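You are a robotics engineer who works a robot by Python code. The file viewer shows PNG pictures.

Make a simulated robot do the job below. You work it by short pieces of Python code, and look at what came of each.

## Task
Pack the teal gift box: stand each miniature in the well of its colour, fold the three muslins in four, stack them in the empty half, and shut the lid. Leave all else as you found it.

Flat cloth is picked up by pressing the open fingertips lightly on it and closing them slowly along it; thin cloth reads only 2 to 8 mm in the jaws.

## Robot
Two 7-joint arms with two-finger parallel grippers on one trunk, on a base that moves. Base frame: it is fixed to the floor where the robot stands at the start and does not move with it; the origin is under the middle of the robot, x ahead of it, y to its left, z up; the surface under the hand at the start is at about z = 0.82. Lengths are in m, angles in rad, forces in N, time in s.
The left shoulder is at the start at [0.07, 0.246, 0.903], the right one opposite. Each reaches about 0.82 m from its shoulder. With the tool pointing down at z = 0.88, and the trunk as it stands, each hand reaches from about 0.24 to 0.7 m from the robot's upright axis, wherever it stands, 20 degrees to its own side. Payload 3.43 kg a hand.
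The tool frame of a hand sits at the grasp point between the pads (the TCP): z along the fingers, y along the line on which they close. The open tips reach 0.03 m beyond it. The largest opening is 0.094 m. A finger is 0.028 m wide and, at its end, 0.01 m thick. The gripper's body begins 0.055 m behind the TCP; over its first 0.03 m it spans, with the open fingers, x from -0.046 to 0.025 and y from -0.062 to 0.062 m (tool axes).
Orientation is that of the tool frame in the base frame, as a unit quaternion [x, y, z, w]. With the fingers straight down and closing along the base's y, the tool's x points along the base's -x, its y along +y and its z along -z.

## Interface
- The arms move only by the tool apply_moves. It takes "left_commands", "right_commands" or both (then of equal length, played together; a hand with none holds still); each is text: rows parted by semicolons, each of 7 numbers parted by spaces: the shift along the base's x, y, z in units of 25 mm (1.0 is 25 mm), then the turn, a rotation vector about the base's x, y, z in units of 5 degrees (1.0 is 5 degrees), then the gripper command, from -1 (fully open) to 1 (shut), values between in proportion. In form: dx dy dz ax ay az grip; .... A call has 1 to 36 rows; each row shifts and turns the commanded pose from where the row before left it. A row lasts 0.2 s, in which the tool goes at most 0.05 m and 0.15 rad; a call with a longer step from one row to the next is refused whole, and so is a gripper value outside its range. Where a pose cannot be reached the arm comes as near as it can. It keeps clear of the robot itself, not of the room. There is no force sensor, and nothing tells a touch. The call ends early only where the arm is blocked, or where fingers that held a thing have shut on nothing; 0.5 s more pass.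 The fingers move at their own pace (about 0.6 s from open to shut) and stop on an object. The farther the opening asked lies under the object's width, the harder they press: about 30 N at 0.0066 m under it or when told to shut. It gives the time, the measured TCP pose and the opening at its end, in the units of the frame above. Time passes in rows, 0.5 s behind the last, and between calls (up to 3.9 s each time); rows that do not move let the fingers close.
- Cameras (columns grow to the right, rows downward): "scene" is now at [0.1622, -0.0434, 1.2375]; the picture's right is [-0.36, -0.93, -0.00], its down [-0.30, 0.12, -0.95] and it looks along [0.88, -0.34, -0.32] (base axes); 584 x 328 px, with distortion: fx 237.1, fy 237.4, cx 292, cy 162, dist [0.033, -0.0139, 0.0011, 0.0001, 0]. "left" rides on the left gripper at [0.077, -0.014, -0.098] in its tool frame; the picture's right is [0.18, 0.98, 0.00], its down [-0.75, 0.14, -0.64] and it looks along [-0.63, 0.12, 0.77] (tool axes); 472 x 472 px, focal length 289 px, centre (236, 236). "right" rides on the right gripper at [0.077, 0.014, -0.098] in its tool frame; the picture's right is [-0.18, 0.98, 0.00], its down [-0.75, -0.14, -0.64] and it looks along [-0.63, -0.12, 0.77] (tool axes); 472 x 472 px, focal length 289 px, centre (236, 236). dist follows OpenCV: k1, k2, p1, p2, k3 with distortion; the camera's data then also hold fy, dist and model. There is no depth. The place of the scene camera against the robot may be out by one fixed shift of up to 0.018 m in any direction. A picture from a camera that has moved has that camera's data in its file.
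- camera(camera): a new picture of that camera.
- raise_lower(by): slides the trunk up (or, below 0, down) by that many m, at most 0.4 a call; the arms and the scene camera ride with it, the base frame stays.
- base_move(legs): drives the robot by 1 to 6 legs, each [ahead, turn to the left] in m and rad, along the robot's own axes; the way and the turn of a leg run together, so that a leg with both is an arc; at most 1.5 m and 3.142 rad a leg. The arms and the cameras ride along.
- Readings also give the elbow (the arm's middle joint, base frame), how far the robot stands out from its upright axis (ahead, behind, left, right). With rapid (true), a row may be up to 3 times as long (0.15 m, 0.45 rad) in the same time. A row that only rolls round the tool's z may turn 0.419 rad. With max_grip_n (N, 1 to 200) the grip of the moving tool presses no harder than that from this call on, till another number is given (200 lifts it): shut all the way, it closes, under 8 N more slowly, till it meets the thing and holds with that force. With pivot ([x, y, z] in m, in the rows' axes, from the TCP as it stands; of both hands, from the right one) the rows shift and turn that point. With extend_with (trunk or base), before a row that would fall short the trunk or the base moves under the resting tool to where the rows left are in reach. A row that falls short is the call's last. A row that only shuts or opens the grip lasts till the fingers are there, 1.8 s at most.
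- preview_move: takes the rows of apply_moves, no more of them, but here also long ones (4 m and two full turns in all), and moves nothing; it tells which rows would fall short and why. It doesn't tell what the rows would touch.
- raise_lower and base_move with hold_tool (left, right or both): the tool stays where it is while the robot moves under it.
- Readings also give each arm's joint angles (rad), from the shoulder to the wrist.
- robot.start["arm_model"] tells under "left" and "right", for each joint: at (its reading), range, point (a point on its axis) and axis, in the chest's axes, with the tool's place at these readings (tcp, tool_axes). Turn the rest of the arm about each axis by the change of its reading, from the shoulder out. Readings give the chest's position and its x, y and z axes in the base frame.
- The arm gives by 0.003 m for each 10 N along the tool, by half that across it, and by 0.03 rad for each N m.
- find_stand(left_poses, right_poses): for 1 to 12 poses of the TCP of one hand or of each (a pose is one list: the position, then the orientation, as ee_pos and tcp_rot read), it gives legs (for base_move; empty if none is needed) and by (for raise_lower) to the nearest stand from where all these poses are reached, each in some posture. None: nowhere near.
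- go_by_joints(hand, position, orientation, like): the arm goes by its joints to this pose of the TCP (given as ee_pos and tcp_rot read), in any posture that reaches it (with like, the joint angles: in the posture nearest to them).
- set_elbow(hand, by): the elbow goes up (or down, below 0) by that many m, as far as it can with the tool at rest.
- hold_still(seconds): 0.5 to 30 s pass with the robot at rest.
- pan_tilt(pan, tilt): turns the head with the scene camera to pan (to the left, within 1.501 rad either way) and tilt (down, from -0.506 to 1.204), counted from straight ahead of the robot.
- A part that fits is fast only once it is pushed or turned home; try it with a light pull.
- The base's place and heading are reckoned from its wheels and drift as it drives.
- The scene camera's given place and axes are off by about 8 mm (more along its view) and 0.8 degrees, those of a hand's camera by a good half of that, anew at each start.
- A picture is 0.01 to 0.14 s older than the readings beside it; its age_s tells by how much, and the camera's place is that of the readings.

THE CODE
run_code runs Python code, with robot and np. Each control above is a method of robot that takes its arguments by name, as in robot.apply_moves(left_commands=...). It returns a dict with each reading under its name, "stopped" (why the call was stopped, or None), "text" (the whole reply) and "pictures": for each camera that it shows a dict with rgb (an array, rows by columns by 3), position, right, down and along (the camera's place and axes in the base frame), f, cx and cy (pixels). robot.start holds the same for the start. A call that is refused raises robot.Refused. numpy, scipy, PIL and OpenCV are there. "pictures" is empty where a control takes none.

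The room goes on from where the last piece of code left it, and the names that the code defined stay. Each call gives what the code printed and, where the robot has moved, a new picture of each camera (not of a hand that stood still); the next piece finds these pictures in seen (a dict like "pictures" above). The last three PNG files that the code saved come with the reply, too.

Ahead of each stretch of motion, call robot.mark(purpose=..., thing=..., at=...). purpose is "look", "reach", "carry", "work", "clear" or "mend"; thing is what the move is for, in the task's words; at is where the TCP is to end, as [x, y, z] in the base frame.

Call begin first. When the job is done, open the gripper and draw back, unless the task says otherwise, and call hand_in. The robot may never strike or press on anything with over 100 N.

Request:
begin()

```text
The code runs in /workdir/runs/start0.
t: 0.0
left_ee_pos: [0.4632, 0.0759, 1.131]
left_tcp_rot: [0.001, 1.0, 0.0, 0.0]
left_finger_gap: 0.0941
left_joint angles: [2.754, -0.061, 0.586, 0.792, 0.906, -2.625, 1.581]
left_elbow: [0.202, 0.212, 1.16]
right_ee_pos: [0.3839, -0.33, 1.0804]
right_tcp_rot: [-0.001, 1.0, 0.001, 0.0]
right_finger_gap: 0.0941
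right_joint angles: [2.96, 0.885, 0.841, 1.538, 0.463, -2.838, 1.801]
right_elbow: [0.126, -0.456, 1.096]
trunk travel left (down, up): [-0.483, 0.357]
robot x, y, heading: [-0.0006, -0.0007, 0.002]
stands out: [0.51, 0.27, 0.31, 0.53]
chest position: [0.0001, -0.0001, 0.9026]
chest axes: [[1.0, 0.0, -0.0001], [0.0, 1.0, 0.0001], [0.0001, -0.0001, 1.0]]
head pan, tilt: [-0.368, 0.33]
at 0 s; pictures: scene, right, left
```

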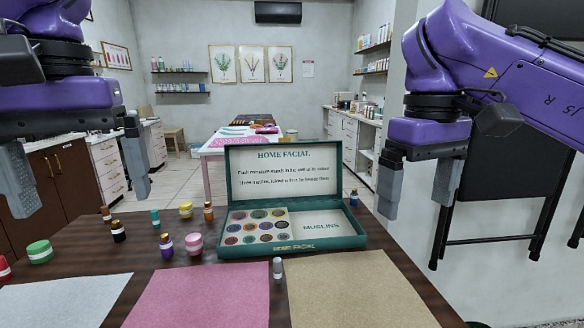

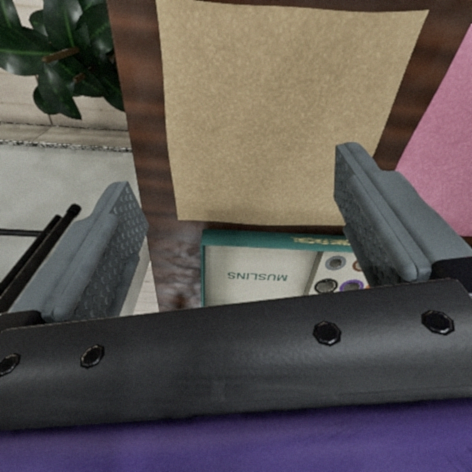

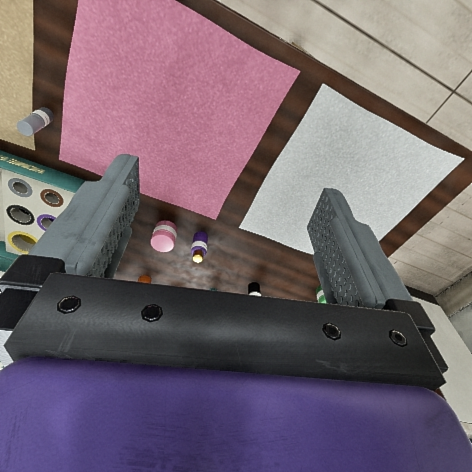

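```python
import numpy as np, cv2
from PIL import Image
s=robot.start
print(s.keys())
for k,v in s.items():
    if k not in('pictures',): print(k, v)
for c,p in s['pictures'].items():
    print(c,{k:(v if k!='rgb' else v.shape) for k,v in p.items()})
im=s['pictures']['scene']['rgb']
Image.fromarray(im).resize((584*3,328*3),Image.LANCZOS).save('s0.png')
```

```text
dict_keys(['stopped', 'text', 't', 'left_ee_pos', 'left_tcp_rot', 'left_finger_gap', 'left_joint angles', 'left_elbow', 'right_ee_pos', 'right_tcp_rot', 'right_finger_gap', 'right_joint angles', 'right_elbow', 'trunk travel left (down, up)', 'robot x, y, heading', 'stands out', 'chest position', 'chest axes', 'head pan, tilt', 'pictures', 'arm_model'])
stopped None
text t: 0.0
left_ee_pos: [0.4632, 0.0759, 1.131]
left_tcp_rot: [0.001, 1.0, 0.0, 0.0]
left_finger_gap: 0.0941
left_joint angles: [2.754, -0.061, 0.586, 0.792, 0.906, -2.625, 1.581]
left_elbow: [0.202, 0.212, 1.16]
right_ee_pos: [0.3839, -0.33, 1.0804]
right_tcp_rot: [-0.001, 1.0, 0.001, 0.0]
right_finger_gap: 0.0941
right_joint angles: [2.96, 0.885, 0.841, 1.538, 0.463, -2.838, 1.801]
right_elbow: [0.126, -0.456, 1.096]
trunk travel left (down, up): [-0.483, 0.357]
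robot x, y, heading: [-0.0006, -0.0007, 0.002]
stands out: [0.51, 0.27, 0.31, 0.53]
chest position: [0.0001, -0.0001, 0.9026]
chest axes: [[1.0, 0.0, -0.0001], [0.0, 1.0, 0.0001], [0.0001, -0.0001, 1.0]]
head pan, tilt: [-0.368, 0.33]
t 0.0
left_ee_pos [0.4632, 0.0759, 1.131]
left_tcp_rot [0.001, 1.0, 0.0, 0.0]
left_finger_gap 0.0941
left_joint angles [2.754, -0.061, 0.586, 0.792, 0.906, -2.625, 1.581]
left_elbow [0.202, 0.212, 1.16]
right_ee_pos [0.3839, -0.33, 1.0804]
right_tcp_rot [-0.001, 1.0, 0.001, 0.0]
right_finger_gap 0.0941
right_joint angles [2.96, 0.885, 0.841, 1.538, 0.463, -2.838, 1.801]
right_elbow [0.126, -0.456, 1.096]
trunk travel left (down, up) [-0.483, 0.357]
robot x, y, heading [-0.0006, -0.0007, 0.002]
stands out [0.51, 0.27, 0.31, 0.53]
chest position [0.0001, -0.0001, 0.9026]
chest axes [[1.0, 0.0, -0.0001], [0.0, 1.0, 0.0001], [0.0001, -0.0001, 1.0]]
head pan, tilt [-0.368, 0.33]
arm_model {'left': {'at': [2.75413, -0.06161, 0.58695, 0.79325, 0.90635, -2.62428, 1.58057], 'range': [[-1.15192, 2.96706], [-0.40143, 2.56563], [-2.56563, 2.56563], [0.03491, 2.51327], [-2.86234, 2.86234], [-2.86234, 2.86234], [-3.00197, 3.00197]], 'point': [[0.0699, 0.1772, 0.0001], [0.0699, 0.2464, 0.0], [0.1026, 0.2411, 0.0803], [0.2015, 0.2122, 0.2574], [0.2798, 0.1757, 0.3271], [0.4629, 0.0763, 0.4185], [0.4629, 0.0763, 0.3635]], 'axis': [[0.0, -1.0, 0.0001], [-0.9259, 0.0001, 0.3777], [-0.377, 0.0614, -0.9242], [0.5322, 0.831, -0.1619], [-0.8047, 0.437, -0.4018], [-0.866, 0.0095, 0.4999], [-0.0003, 0.0001, 1.0]], 'slides': [False, False, False, False, False, False, False], 'tcp': [0.4629, 0.0762, 0.2285], 'tool_axes': [[-1.0, 0.0012, -0.0003], [0.0012, 1.0, -0.0001], [0.0003, -0.0001, -1.0]]}, 'right': {'at': [2.95955, 0.88488, 0.8416, 1.53833, 0.46216, -2.83738,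 1.80153], 'range': [[-1.15192, 2.96706], [-0.40143, 2.56563], [-2.56563, 2.56563], [0.03491, 2.51327], [-2.86234, 2.86234], [-2.86234, 2.86234], [-3.00197, 3.00197]], 'point': [[0.0699, -0.1769, 0.0001], [0.0699, -0.2462, 0.0001], [0.0799, -0.3134, 0.0542], [0.1256, -0.4562, 0.1938], [0.2099, -0.4317, 0.2618], [0.3835, -0.3301, 0.368], [0.3835, -0.33, 0.313]], 'axis': [[0.0, -1.0, 0.0001], [0.9835, 0.0, -0.1809], [0.1146, -0.7738, 0.623], [-0.6401, 0.4221, 0.642], [0.763, 0.4469, 0.4669], [0.8431, 0.201, -0.4989], [0.0011, 0.002, -1.0]], 'slides': [False, False, False, False, False, False, False], 'tcp': [0.3837, -0.3297, 0.178], 'tool_axes': [[-1.0, -0.0023, -0.0011], [-0.0023, 1.0, 0.002], [0.0011, 0.002, -1.0]]}}
scene {'position': array([ 0.1622, -0.0434,  1.2375]), 'right': array([-3.602e-01, -9.329e-01, -1.000e-04]), 'down': array([-0.302 ,  0.1167, -0.9461]), 'along': array([ 0.8826, -0.3408, -0.3238]), 'f': 237.1, 'cx': 292.0, 'cy': 162.0, 'fy': 237.4, 'dist': array([ 0.033 , -0.0139,  0.0011,  0.0001,  0.    ]), 'model': 'radial', 'age_s': 0.049, 'rgb': (328, 584, 3)}
right {'position': array([ 0.3065, -0.3159,  1.1784]), 'right': array([0.182 , 0.9833, 0.0036]), 'down': array([ 0.7538, -0.1419,  0.6416]), 'along': array([ 0.6315, -0.1141, -0.767 ]), 'f': 289.3, 'cx': 236.0, 'cy': 236.0, 'age_s': 0.014, 'rgb': (472, 472, 3)}
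left {'position': array([0.3857, 0.0614, 1.2286]), 'right': array([-0.1826,  0.9832,  0.0015]), 'down': array([0.7542, 0.1391, 0.6417]), 'along': array([ 0.6308,  0.1183, -0.7669]), 'f': 289.3, 'cx': 236.0, 'cy': 236.0, 'age_s': 0.028, 'rgb': (472, 472, 3)}
at 0 s; pictures: s0.png
```

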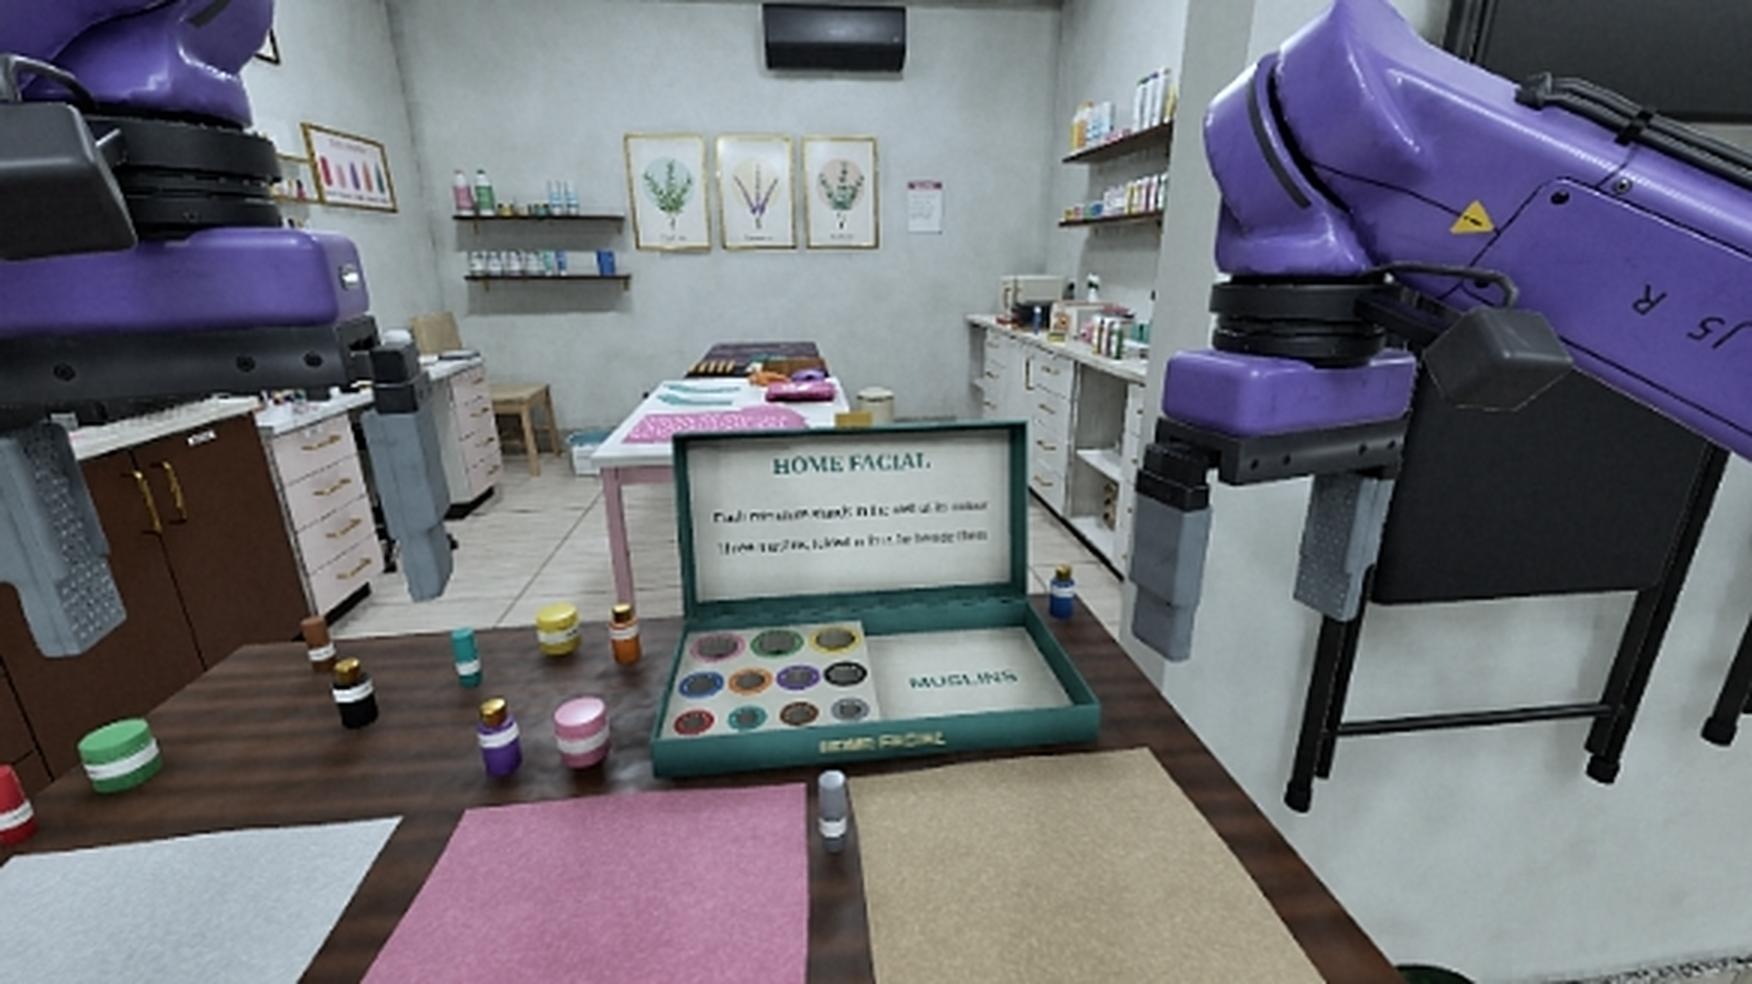

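```python
import pickle,os
from scipy.spatial.transform import Rotation as Rot
def ray(p,u,v):
    if 'dist' in p and p['dist'] is not None:
        K=np.array([[p['f'],0,p['cx']],[0,p.get('fy',p['f']),p['cy']],[0,0,1]])
        xy=cv2.undistortPoints(np.array([[[u,v]]],float),K,np.array(p['dist'],float))[0,0]
    else:
        xy=np.array([(u-p['cx'])/p['f'],(v-p['cy'])/p['f']])
    d=np.array(p['along'])+xy[0]*np.array(p['right'])+xy[1]*np.array(p['down'])
    return np.array(p['position']),d/np.linalg.norm(d)
def onz(p,u,v,z):
    o,d=ray(p,u,v); return o+d*(z-o[2])/d[2]
def proj(p,X):
    X=np.atleast_2d(np.array(X,float))-np.array(p['position'])
    x=X@np.array(p['right']);y=X@np.array(p['down']);z=X@np.array(p['along'])
    x=x/z;y=y/z
    if 'dist' in p and p['dist'] is not None:
        k1,k2,p1,p2,k3=p['dist'];r2=x*x+y*y;g=1+k1*r2+k2*r2*r2+k3*r2**3
        x,y=x*g+2*p1*x*y+p2*(r2+2*x*x),y*g+p1*(r2+2*y*y)+2*p2*x*y
    return np.stack([p['f']*x+p['cx'],p.get('fy',p['f'])*y+p['cy']],1)
def tri(obs):
    A=np.zeros((3,3));b=np.zeros(3)
    rs=[ray(*o) for o in obs]
    for o,d in rs:
        M=np.eye(3)-np.outer(d,d);A+=M;b+=M@o
    X=np.linalg.solve(A,b)
    return X,[float(np.linalg.norm(np.cross(X-o,d))) for o,d in rs]
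def show(p,name,box=None,k=3,grid=0):
    im=p['rgb'] if isinstance(p,dict) else p
    x0,y0,x1,y1=box if box else (0,0,im.shape[1],im.shape[0])
    o=cv2.resize(np.ascontiguousarray(im[y0:y1,x0:x1]),None,fx=k,fy=k,interpolation=cv2.INTER_CUBIC)
    if grid:
        for x in range((x0//grid+1)*grid,x1,grid):
            X=int((x-x0+.5)*k); cv2.line(o,(X,0),(X,8),(255,255,0),1); cv2.putText(o,str(x),(X-12,20),0,.4,(255,255,0),1)
        for y in range((y0//grid+1)*grid,y1,grid):
            Y=int((y-y0+.5)*k); cv2.line(o,(0,Y),(8,Y),(255,255,0),1); cv2.putText(o,str(y),(10,Y+4),0,.4,(255,255,0),1)
    Image.fromarray(o).save(name)
P0=dict(s['pictures'])
robot.mark(purpose='look',thing='table with gift box, miniatures and muslins',at=s['left_ee_pos'])
r=robot.pan_tilt(pan=-0.368,tilt=0.8)
print(r['text'])
A=robot.camera(camera='scene')['pictures']['scene']
show(A,'a.png')
```

```text
t: 1.3
left_ee_pos: [0.4632, 0.0759, 1.131]
left_tcp_rot: [0.001, 1.0, 0.0, 0.0]
left_finger_gap: 0.0941
left_joint angles: [2.754, -0.061, 0.586, 0.792, 0.906, -2.625, 1.581]
left_elbow: [0.202, 0.212, 1.16]
right_ee_pos: [0.3839, -0.33, 1.0804]
right_tcp_rot: [-0.001, 1.0, 0.001, 0.0]
right_finger_gap: 0.0941
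right_joint angles: [2.96, 0.885, 0.841, 1.538, 0.463, -2.838, 1.801]
right_elbow: [0.126, -0.456, 1.096]
trunk travel left (down, up): [-0.483, 0.357]
robot x, y, heading: [-0.0006, -0.0007, 0.002]
stands out: [0.51, 0.27, 0.31, 0.53]
chest position: [0.0001, -0.0001, 0.9026]
chest axes: [[1.0, 0.0, -0.0001], [0.0, 1.0, 0.0001], [0.0001, -0.0001, 1.0]]
head pan, tilt: [-0.368, 0.801]
at 1 s; pictures: scene, a.png
```

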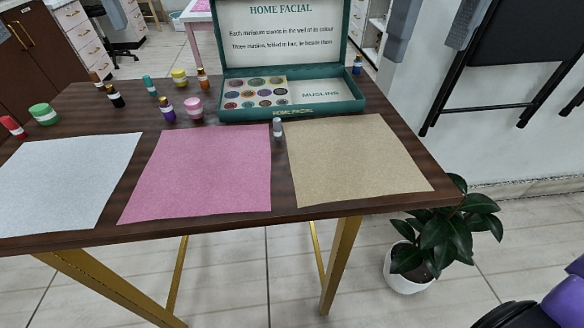

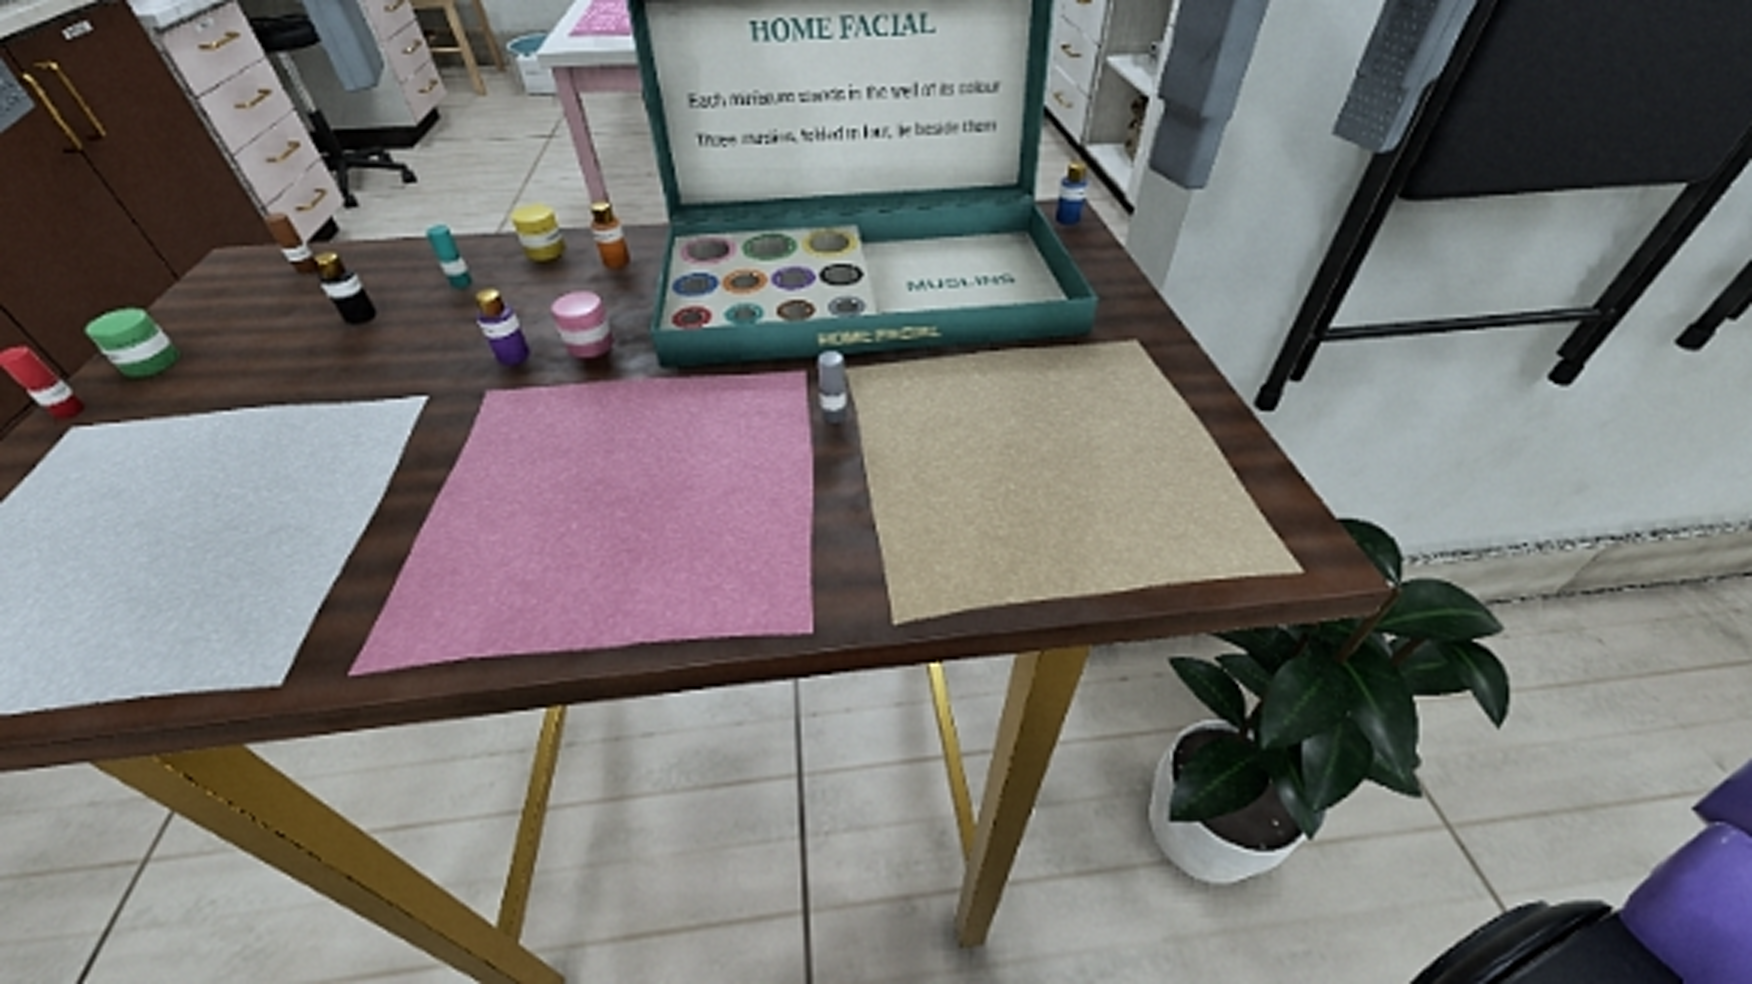

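```python
r=robot.pan_tilt(pan=0.05,tilt=0.75)
B=robot.camera(camera='scene')['pictures']['scene']
show(B,'b.png')
def topdown(p,name,z=0.82,xr=(0.2,1.15),yr=(-0.7,0.65),res=0.001,gs=0.05,save=True):
    xs=np.arange(xr[1],xr[0],-res);ys=np.arange(yr[1],yr[0],-res)
    X,Y=np.meshgrid(xs,ys,indexing='ij')
    P=np.stack([X.ravel(),Y.ravel(),np.full(X.size,z)],1)
    uv=proj(p,P).reshape(X.shape+(2,)).astype(np.float32)
    dep=((P-np.array(p['position']))@np.array(p['along'])).reshape(X.shape)
    uv[dep<=0.01]=-10
    o=cv2.remap(p['rgb'],uv[...,0],uv[...,1],cv2.INTER_CUBIC)
    if gs:
        for x in np.arange(np.ceil(xr[0]/gs)*gs,xr[1],gs):
            r_=int(round((xr[1]-x)/res)); cv2.line(o,(0,r_),(12,r_),(255,255,0),1); cv2.putText(o,'%.2f'%x,(14,r_+4),0,.4,(255,255,0),1)
            for y in np.arange(np.ceil(yr[0]/gs)*gs,yr[1],gs):
                c_=int(round((yr[1]-y)/res)); cv2.drawMarker(o,(c_,r_),(255,255,0),cv2.MARKER_CROSS,5,1)
        for y in np.arange(np.ceil(yr[0]/gs)*gs,yr[1],gs):
            c_=int(round((yr[1]-y)/res)); cv2.line(o,(c_,0),(c_,12),(255,255,0),1); cv2.putText(o,'%.2f'%y,(c_-16,24),0,.4,(255,255,0),1)
    if save: Image.fromarray(o).save(name)
    return o
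topdown(A,'ta.png');topdown(B,'tb.png')
print(A['position'],B['position'])
```

```text
[ 0.1438 -0.0363  1.1846] [0.1538 0.0051 1.1898]
at 3 s; pictures: scene, b.png, ta.png, tb.png
```

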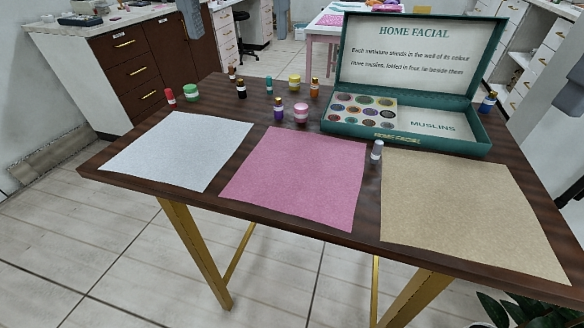

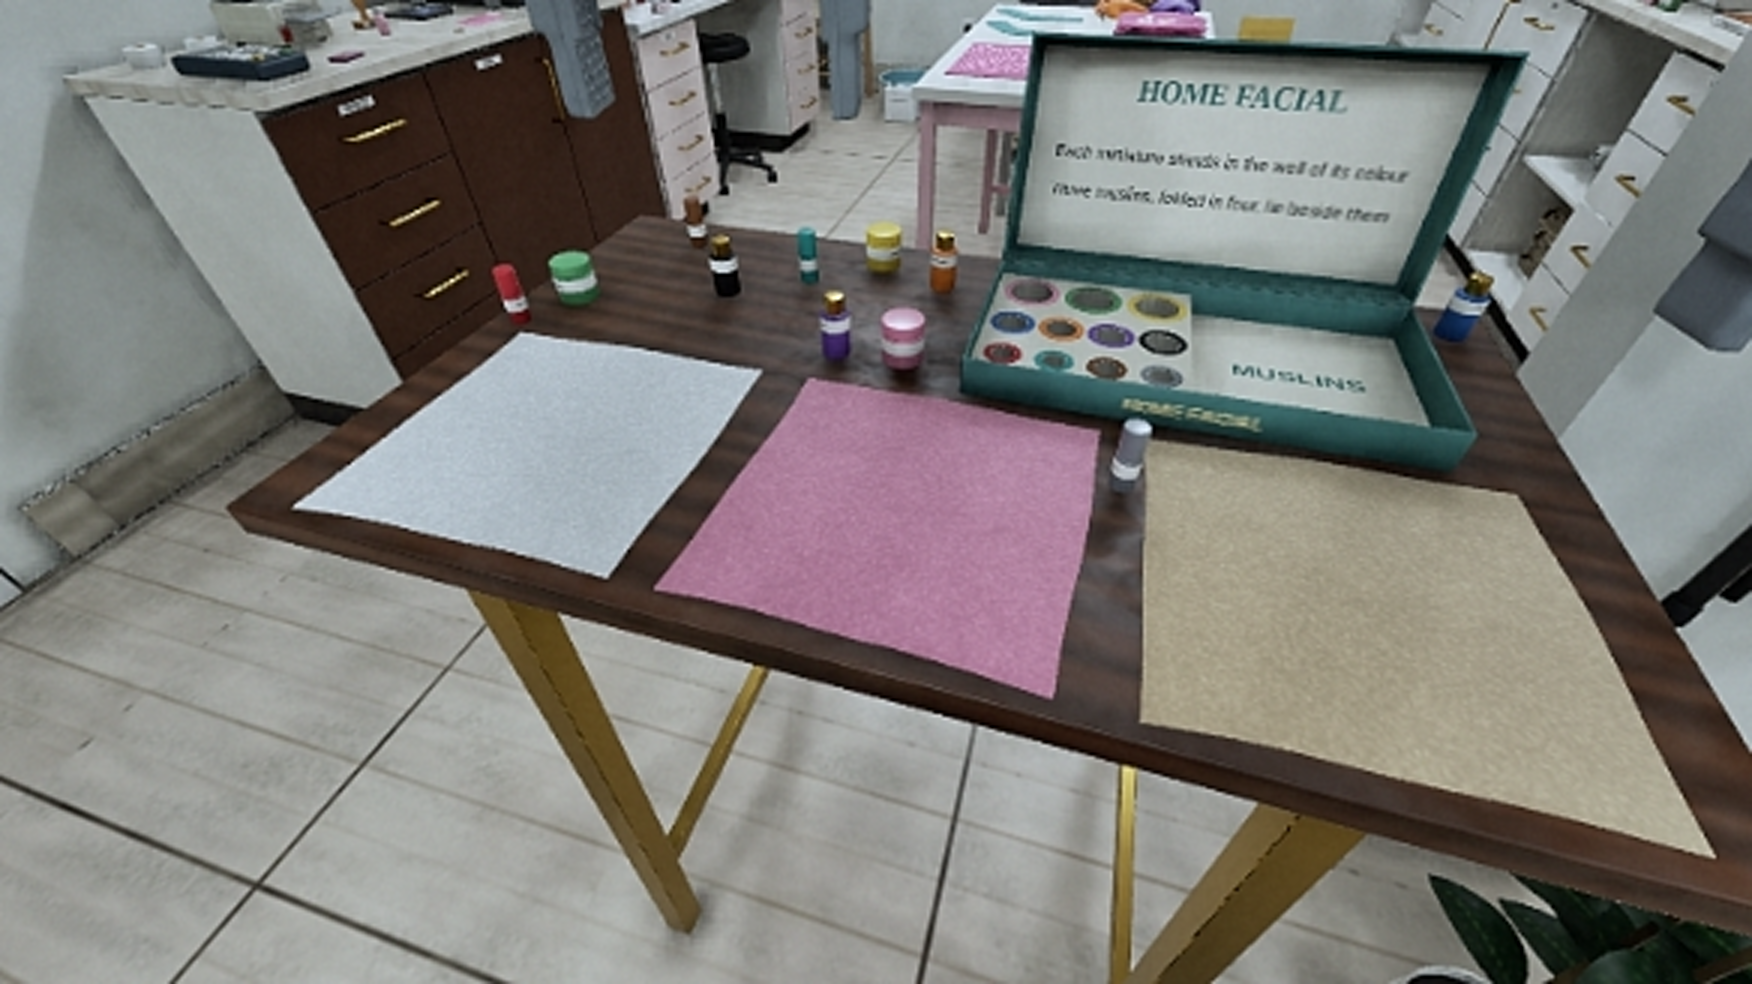

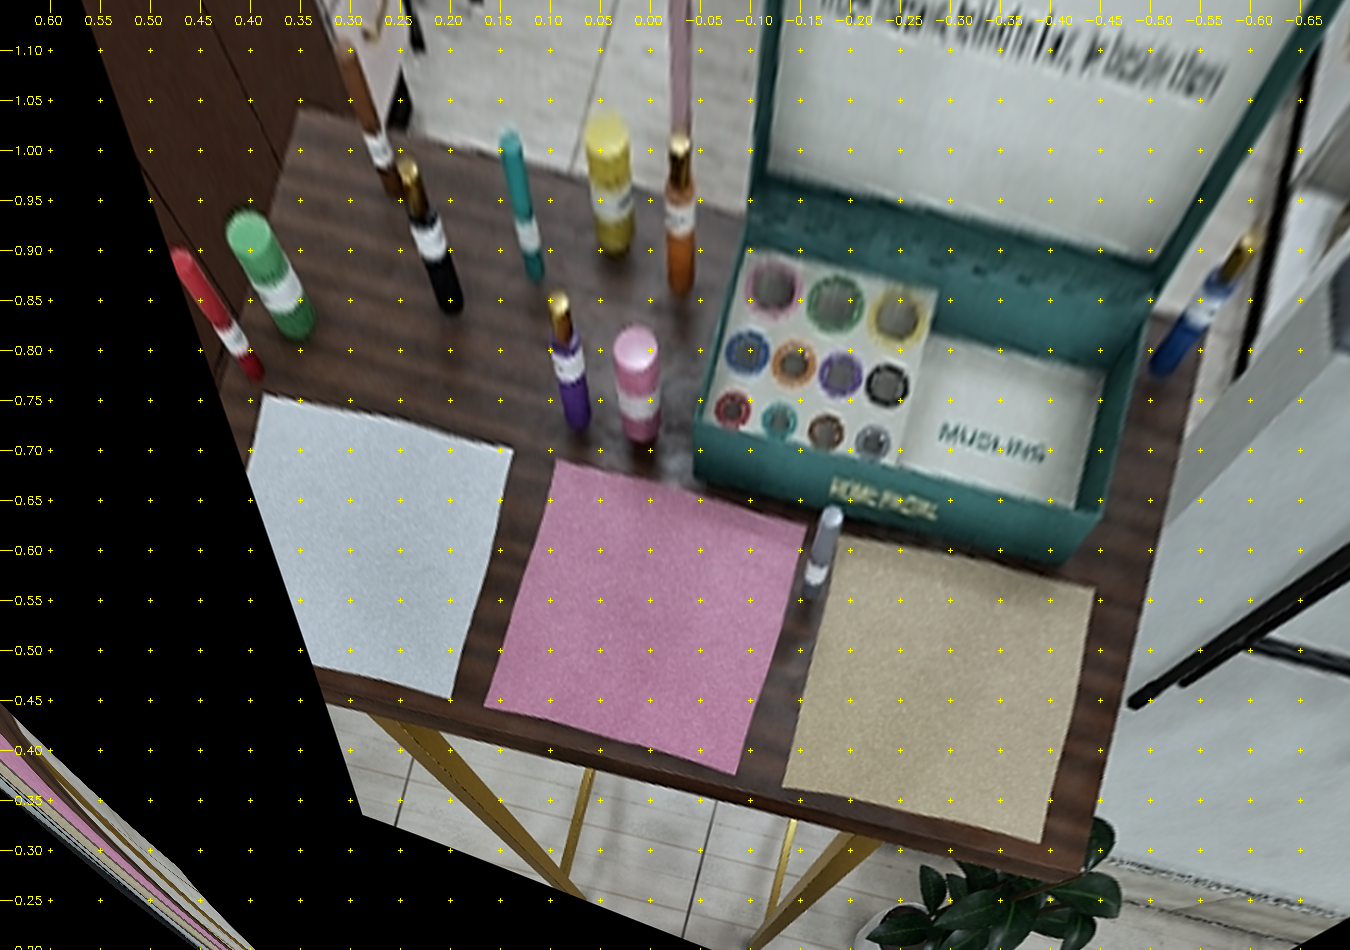

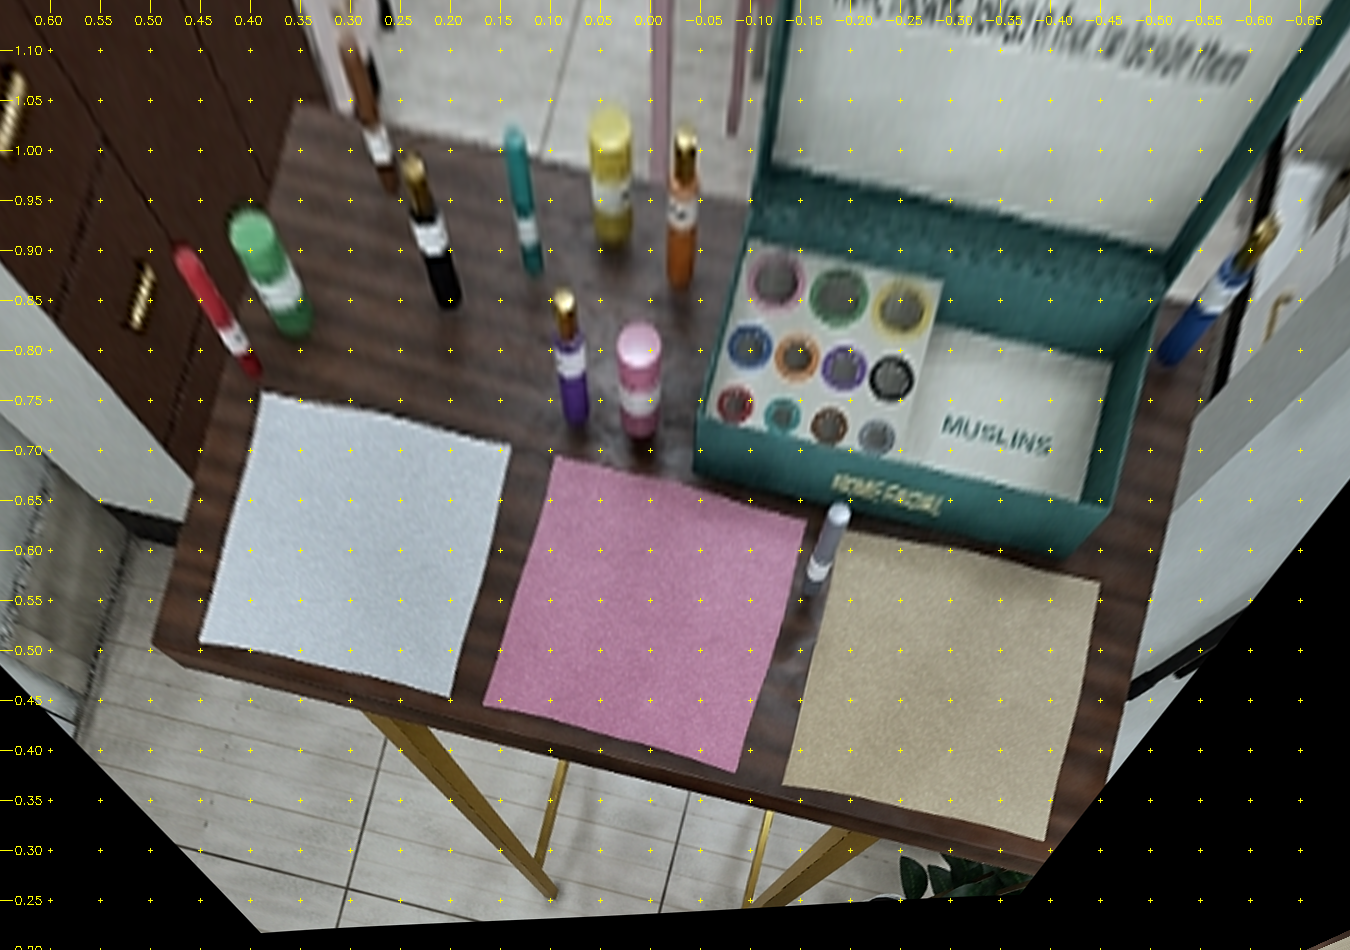

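```python
import time
L0=P0['left'];R0=P0['right'];S0=P0['scene']
# cloth corners
print('pink near-left',tri([(L0,300,71),(B,654/3,590/3)]))
print('white near-right',tri([(L0,323,83),(B,608/3,577/3)]))
print('white near-left',tri([(L0,464,157),(B,292/3,508/3)]))
print('pink far-left',tri([(L0,217,220),(B,808/3,378/3)]))
print('white far-right',tri([(L0,239,228),(B,762/3,370/3)]))
print('pink far-right',tri([(L0,59,160),(B,1100/3,431/3)]))
print('tan far-right',tri([(R0,177,219),(A,1137/3,340/3)]))
print('tan near-left',tri([(R0,430,10),(A,893/3,624/3)]))
print('tan far-left L/R', tri([(L0,35,150),(A,848/3,367/3)]))
print('leg L',onz(B,690/3,930/3,0),'leg R',onz(A,970/3,945/3,0))
print('plant',onz(A,1215/3,870/3,0))
show(L0,'l0.png',k=3,grid=20);show(R0,'r0.png',k=3,grid=20)
show(A,'a2.png',box=(200,0,380,130),k=8,grid=10)
```

```text
pink near-left (array([0.4413723 , 0.15849793, 0.82401922]), [0.00561505626502953, 0.0056150562650295055])
white near-right (array([0.44864051, 0.19064153, 0.8262215 ]), [0.005410028070126038, 0.005410028070125979])
white near-left (array([0.50733395, 0.44251292, 0.81792699]), [0.006191977632990598, 0.006191977632990636])
pink far-left (array([0.68606602, 0.08880075, 0.8254984 ]), [0.0044937191583875125, 0.004493719158387424])
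white far-right (array([0.6958742 , 0.13075827, 0.82602178]), [0.005680896713928039, 0.005680896713928022])
pink far-right (array([ 0.61512158, -0.15544315,  0.8315084 ]), [0.003167760455758314, 0.003167760455758438])
tan far-right (array([ 0.56153746, -0.45338826,  0.81235119]), [0.004846989564360209, 0.004846989564360187])
tan near-left (array([ 0.35516313, -0.13129478,  0.8266715 ]), [0.003427729041756259, 0.003427729041756277])
tan far-left L/R (array([ 0.60940261, -0.1919043 ,  0.82492017]), [0.0016796206115957829, 0.0016796206115959225])
leg L [0.46967593 0.29300519 0.        ] leg R [ 0.32449678 -0.24867054  0.        ]
plant [ 2.79919221e-01 -6.37306072e-01  2.22044605e-16]
at 3 s; pictures: l0.png, r0.png, a2.png
```

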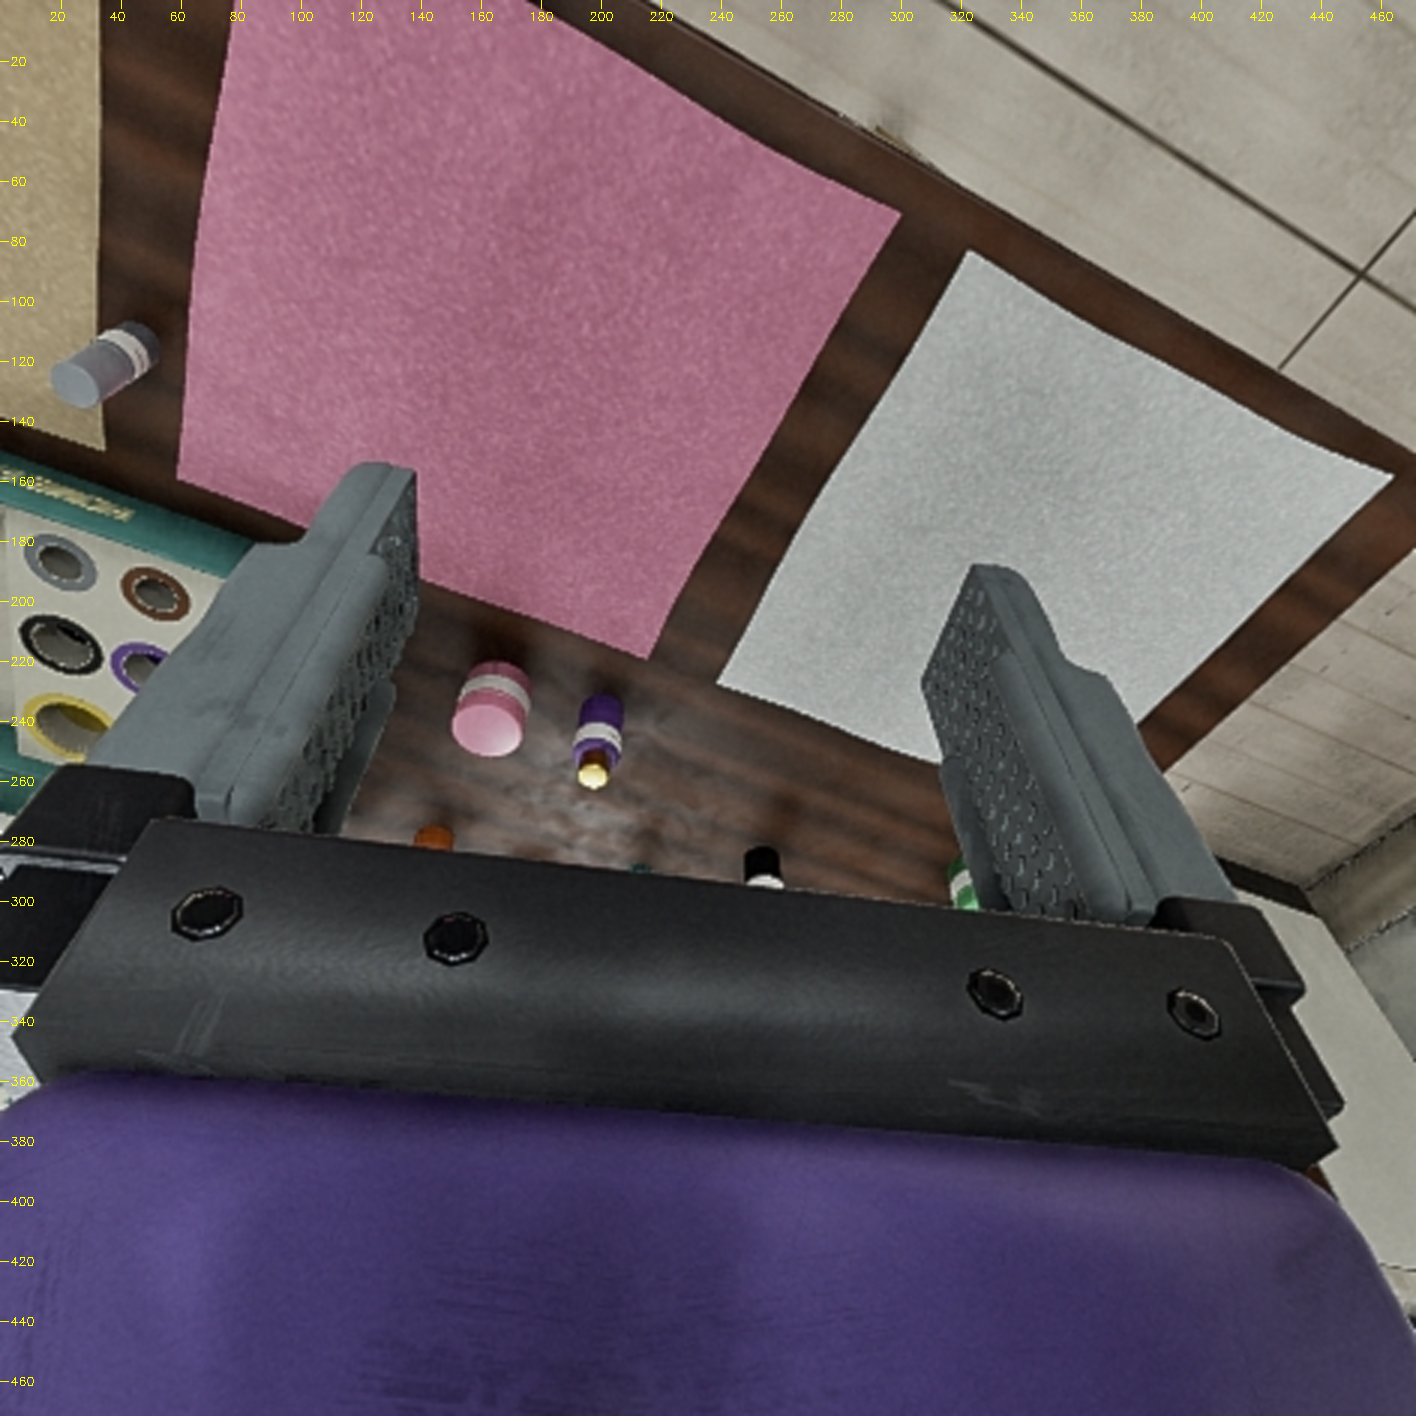

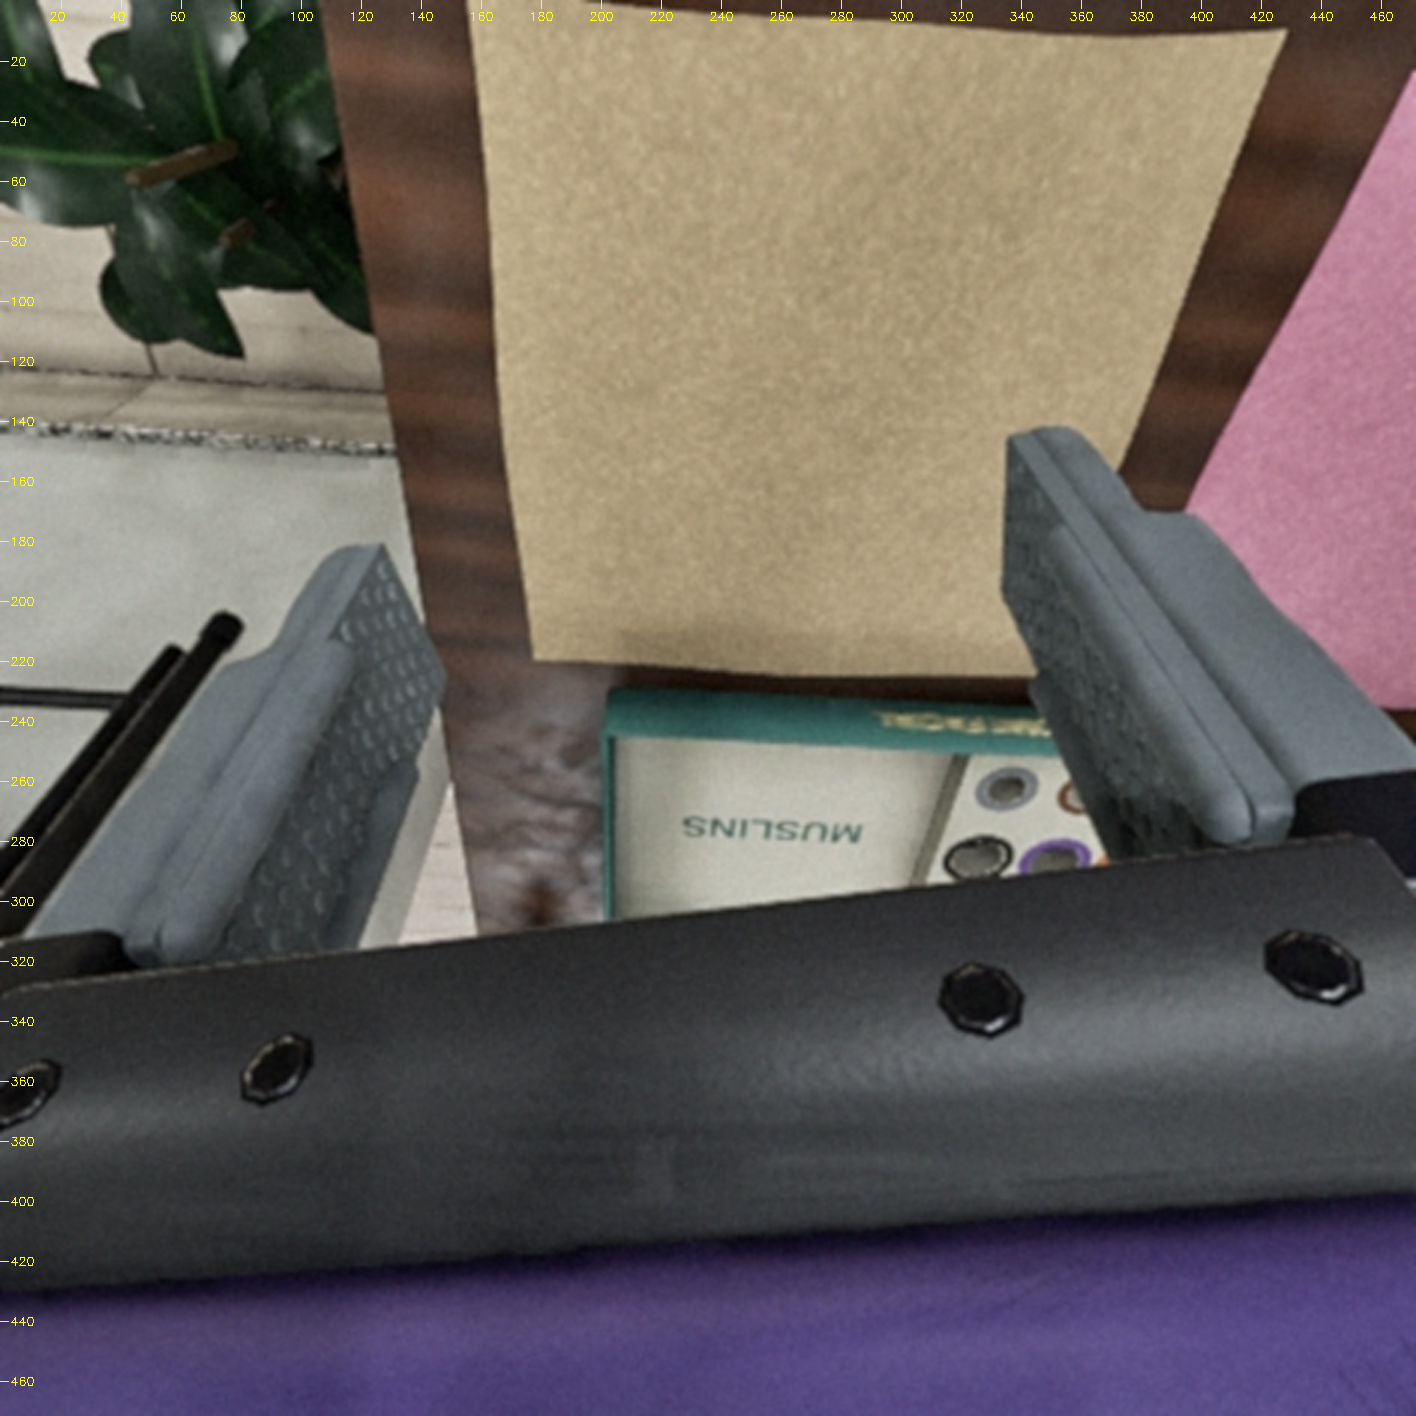

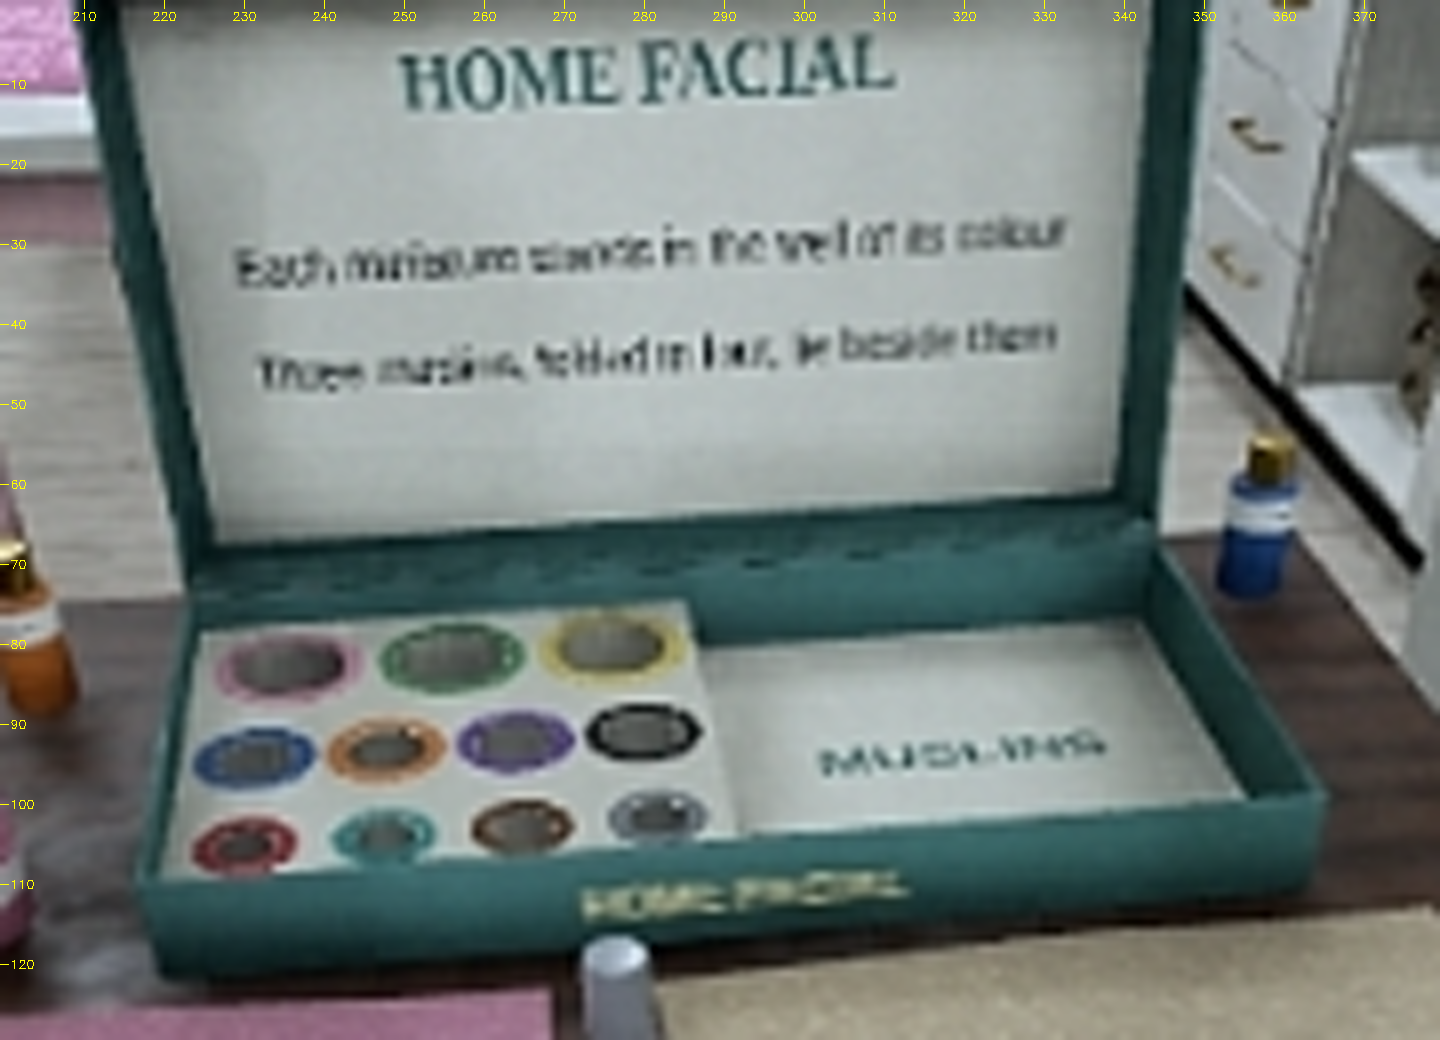

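```python
robot.mark(purpose='look',thing='room for the base under the table',at=s['left_ee_pos'])
r=robot.pan_tilt(pan=-0.235,tilt=1.2)
C=robot.camera(camera='scene')['pictures']['scene']
show(C,'c.png',grid=20)
topdown(C,'tc.png',z=0.0,xr=(-0.2,1.1),yr=(-0.8,0.7),res=0.0015,gs=0.1)
print(C['position'])
```

```text
[ 0.1146 -0.0156  1.1509]
at 4 s; pictures: scene, c.png, tc.png
```

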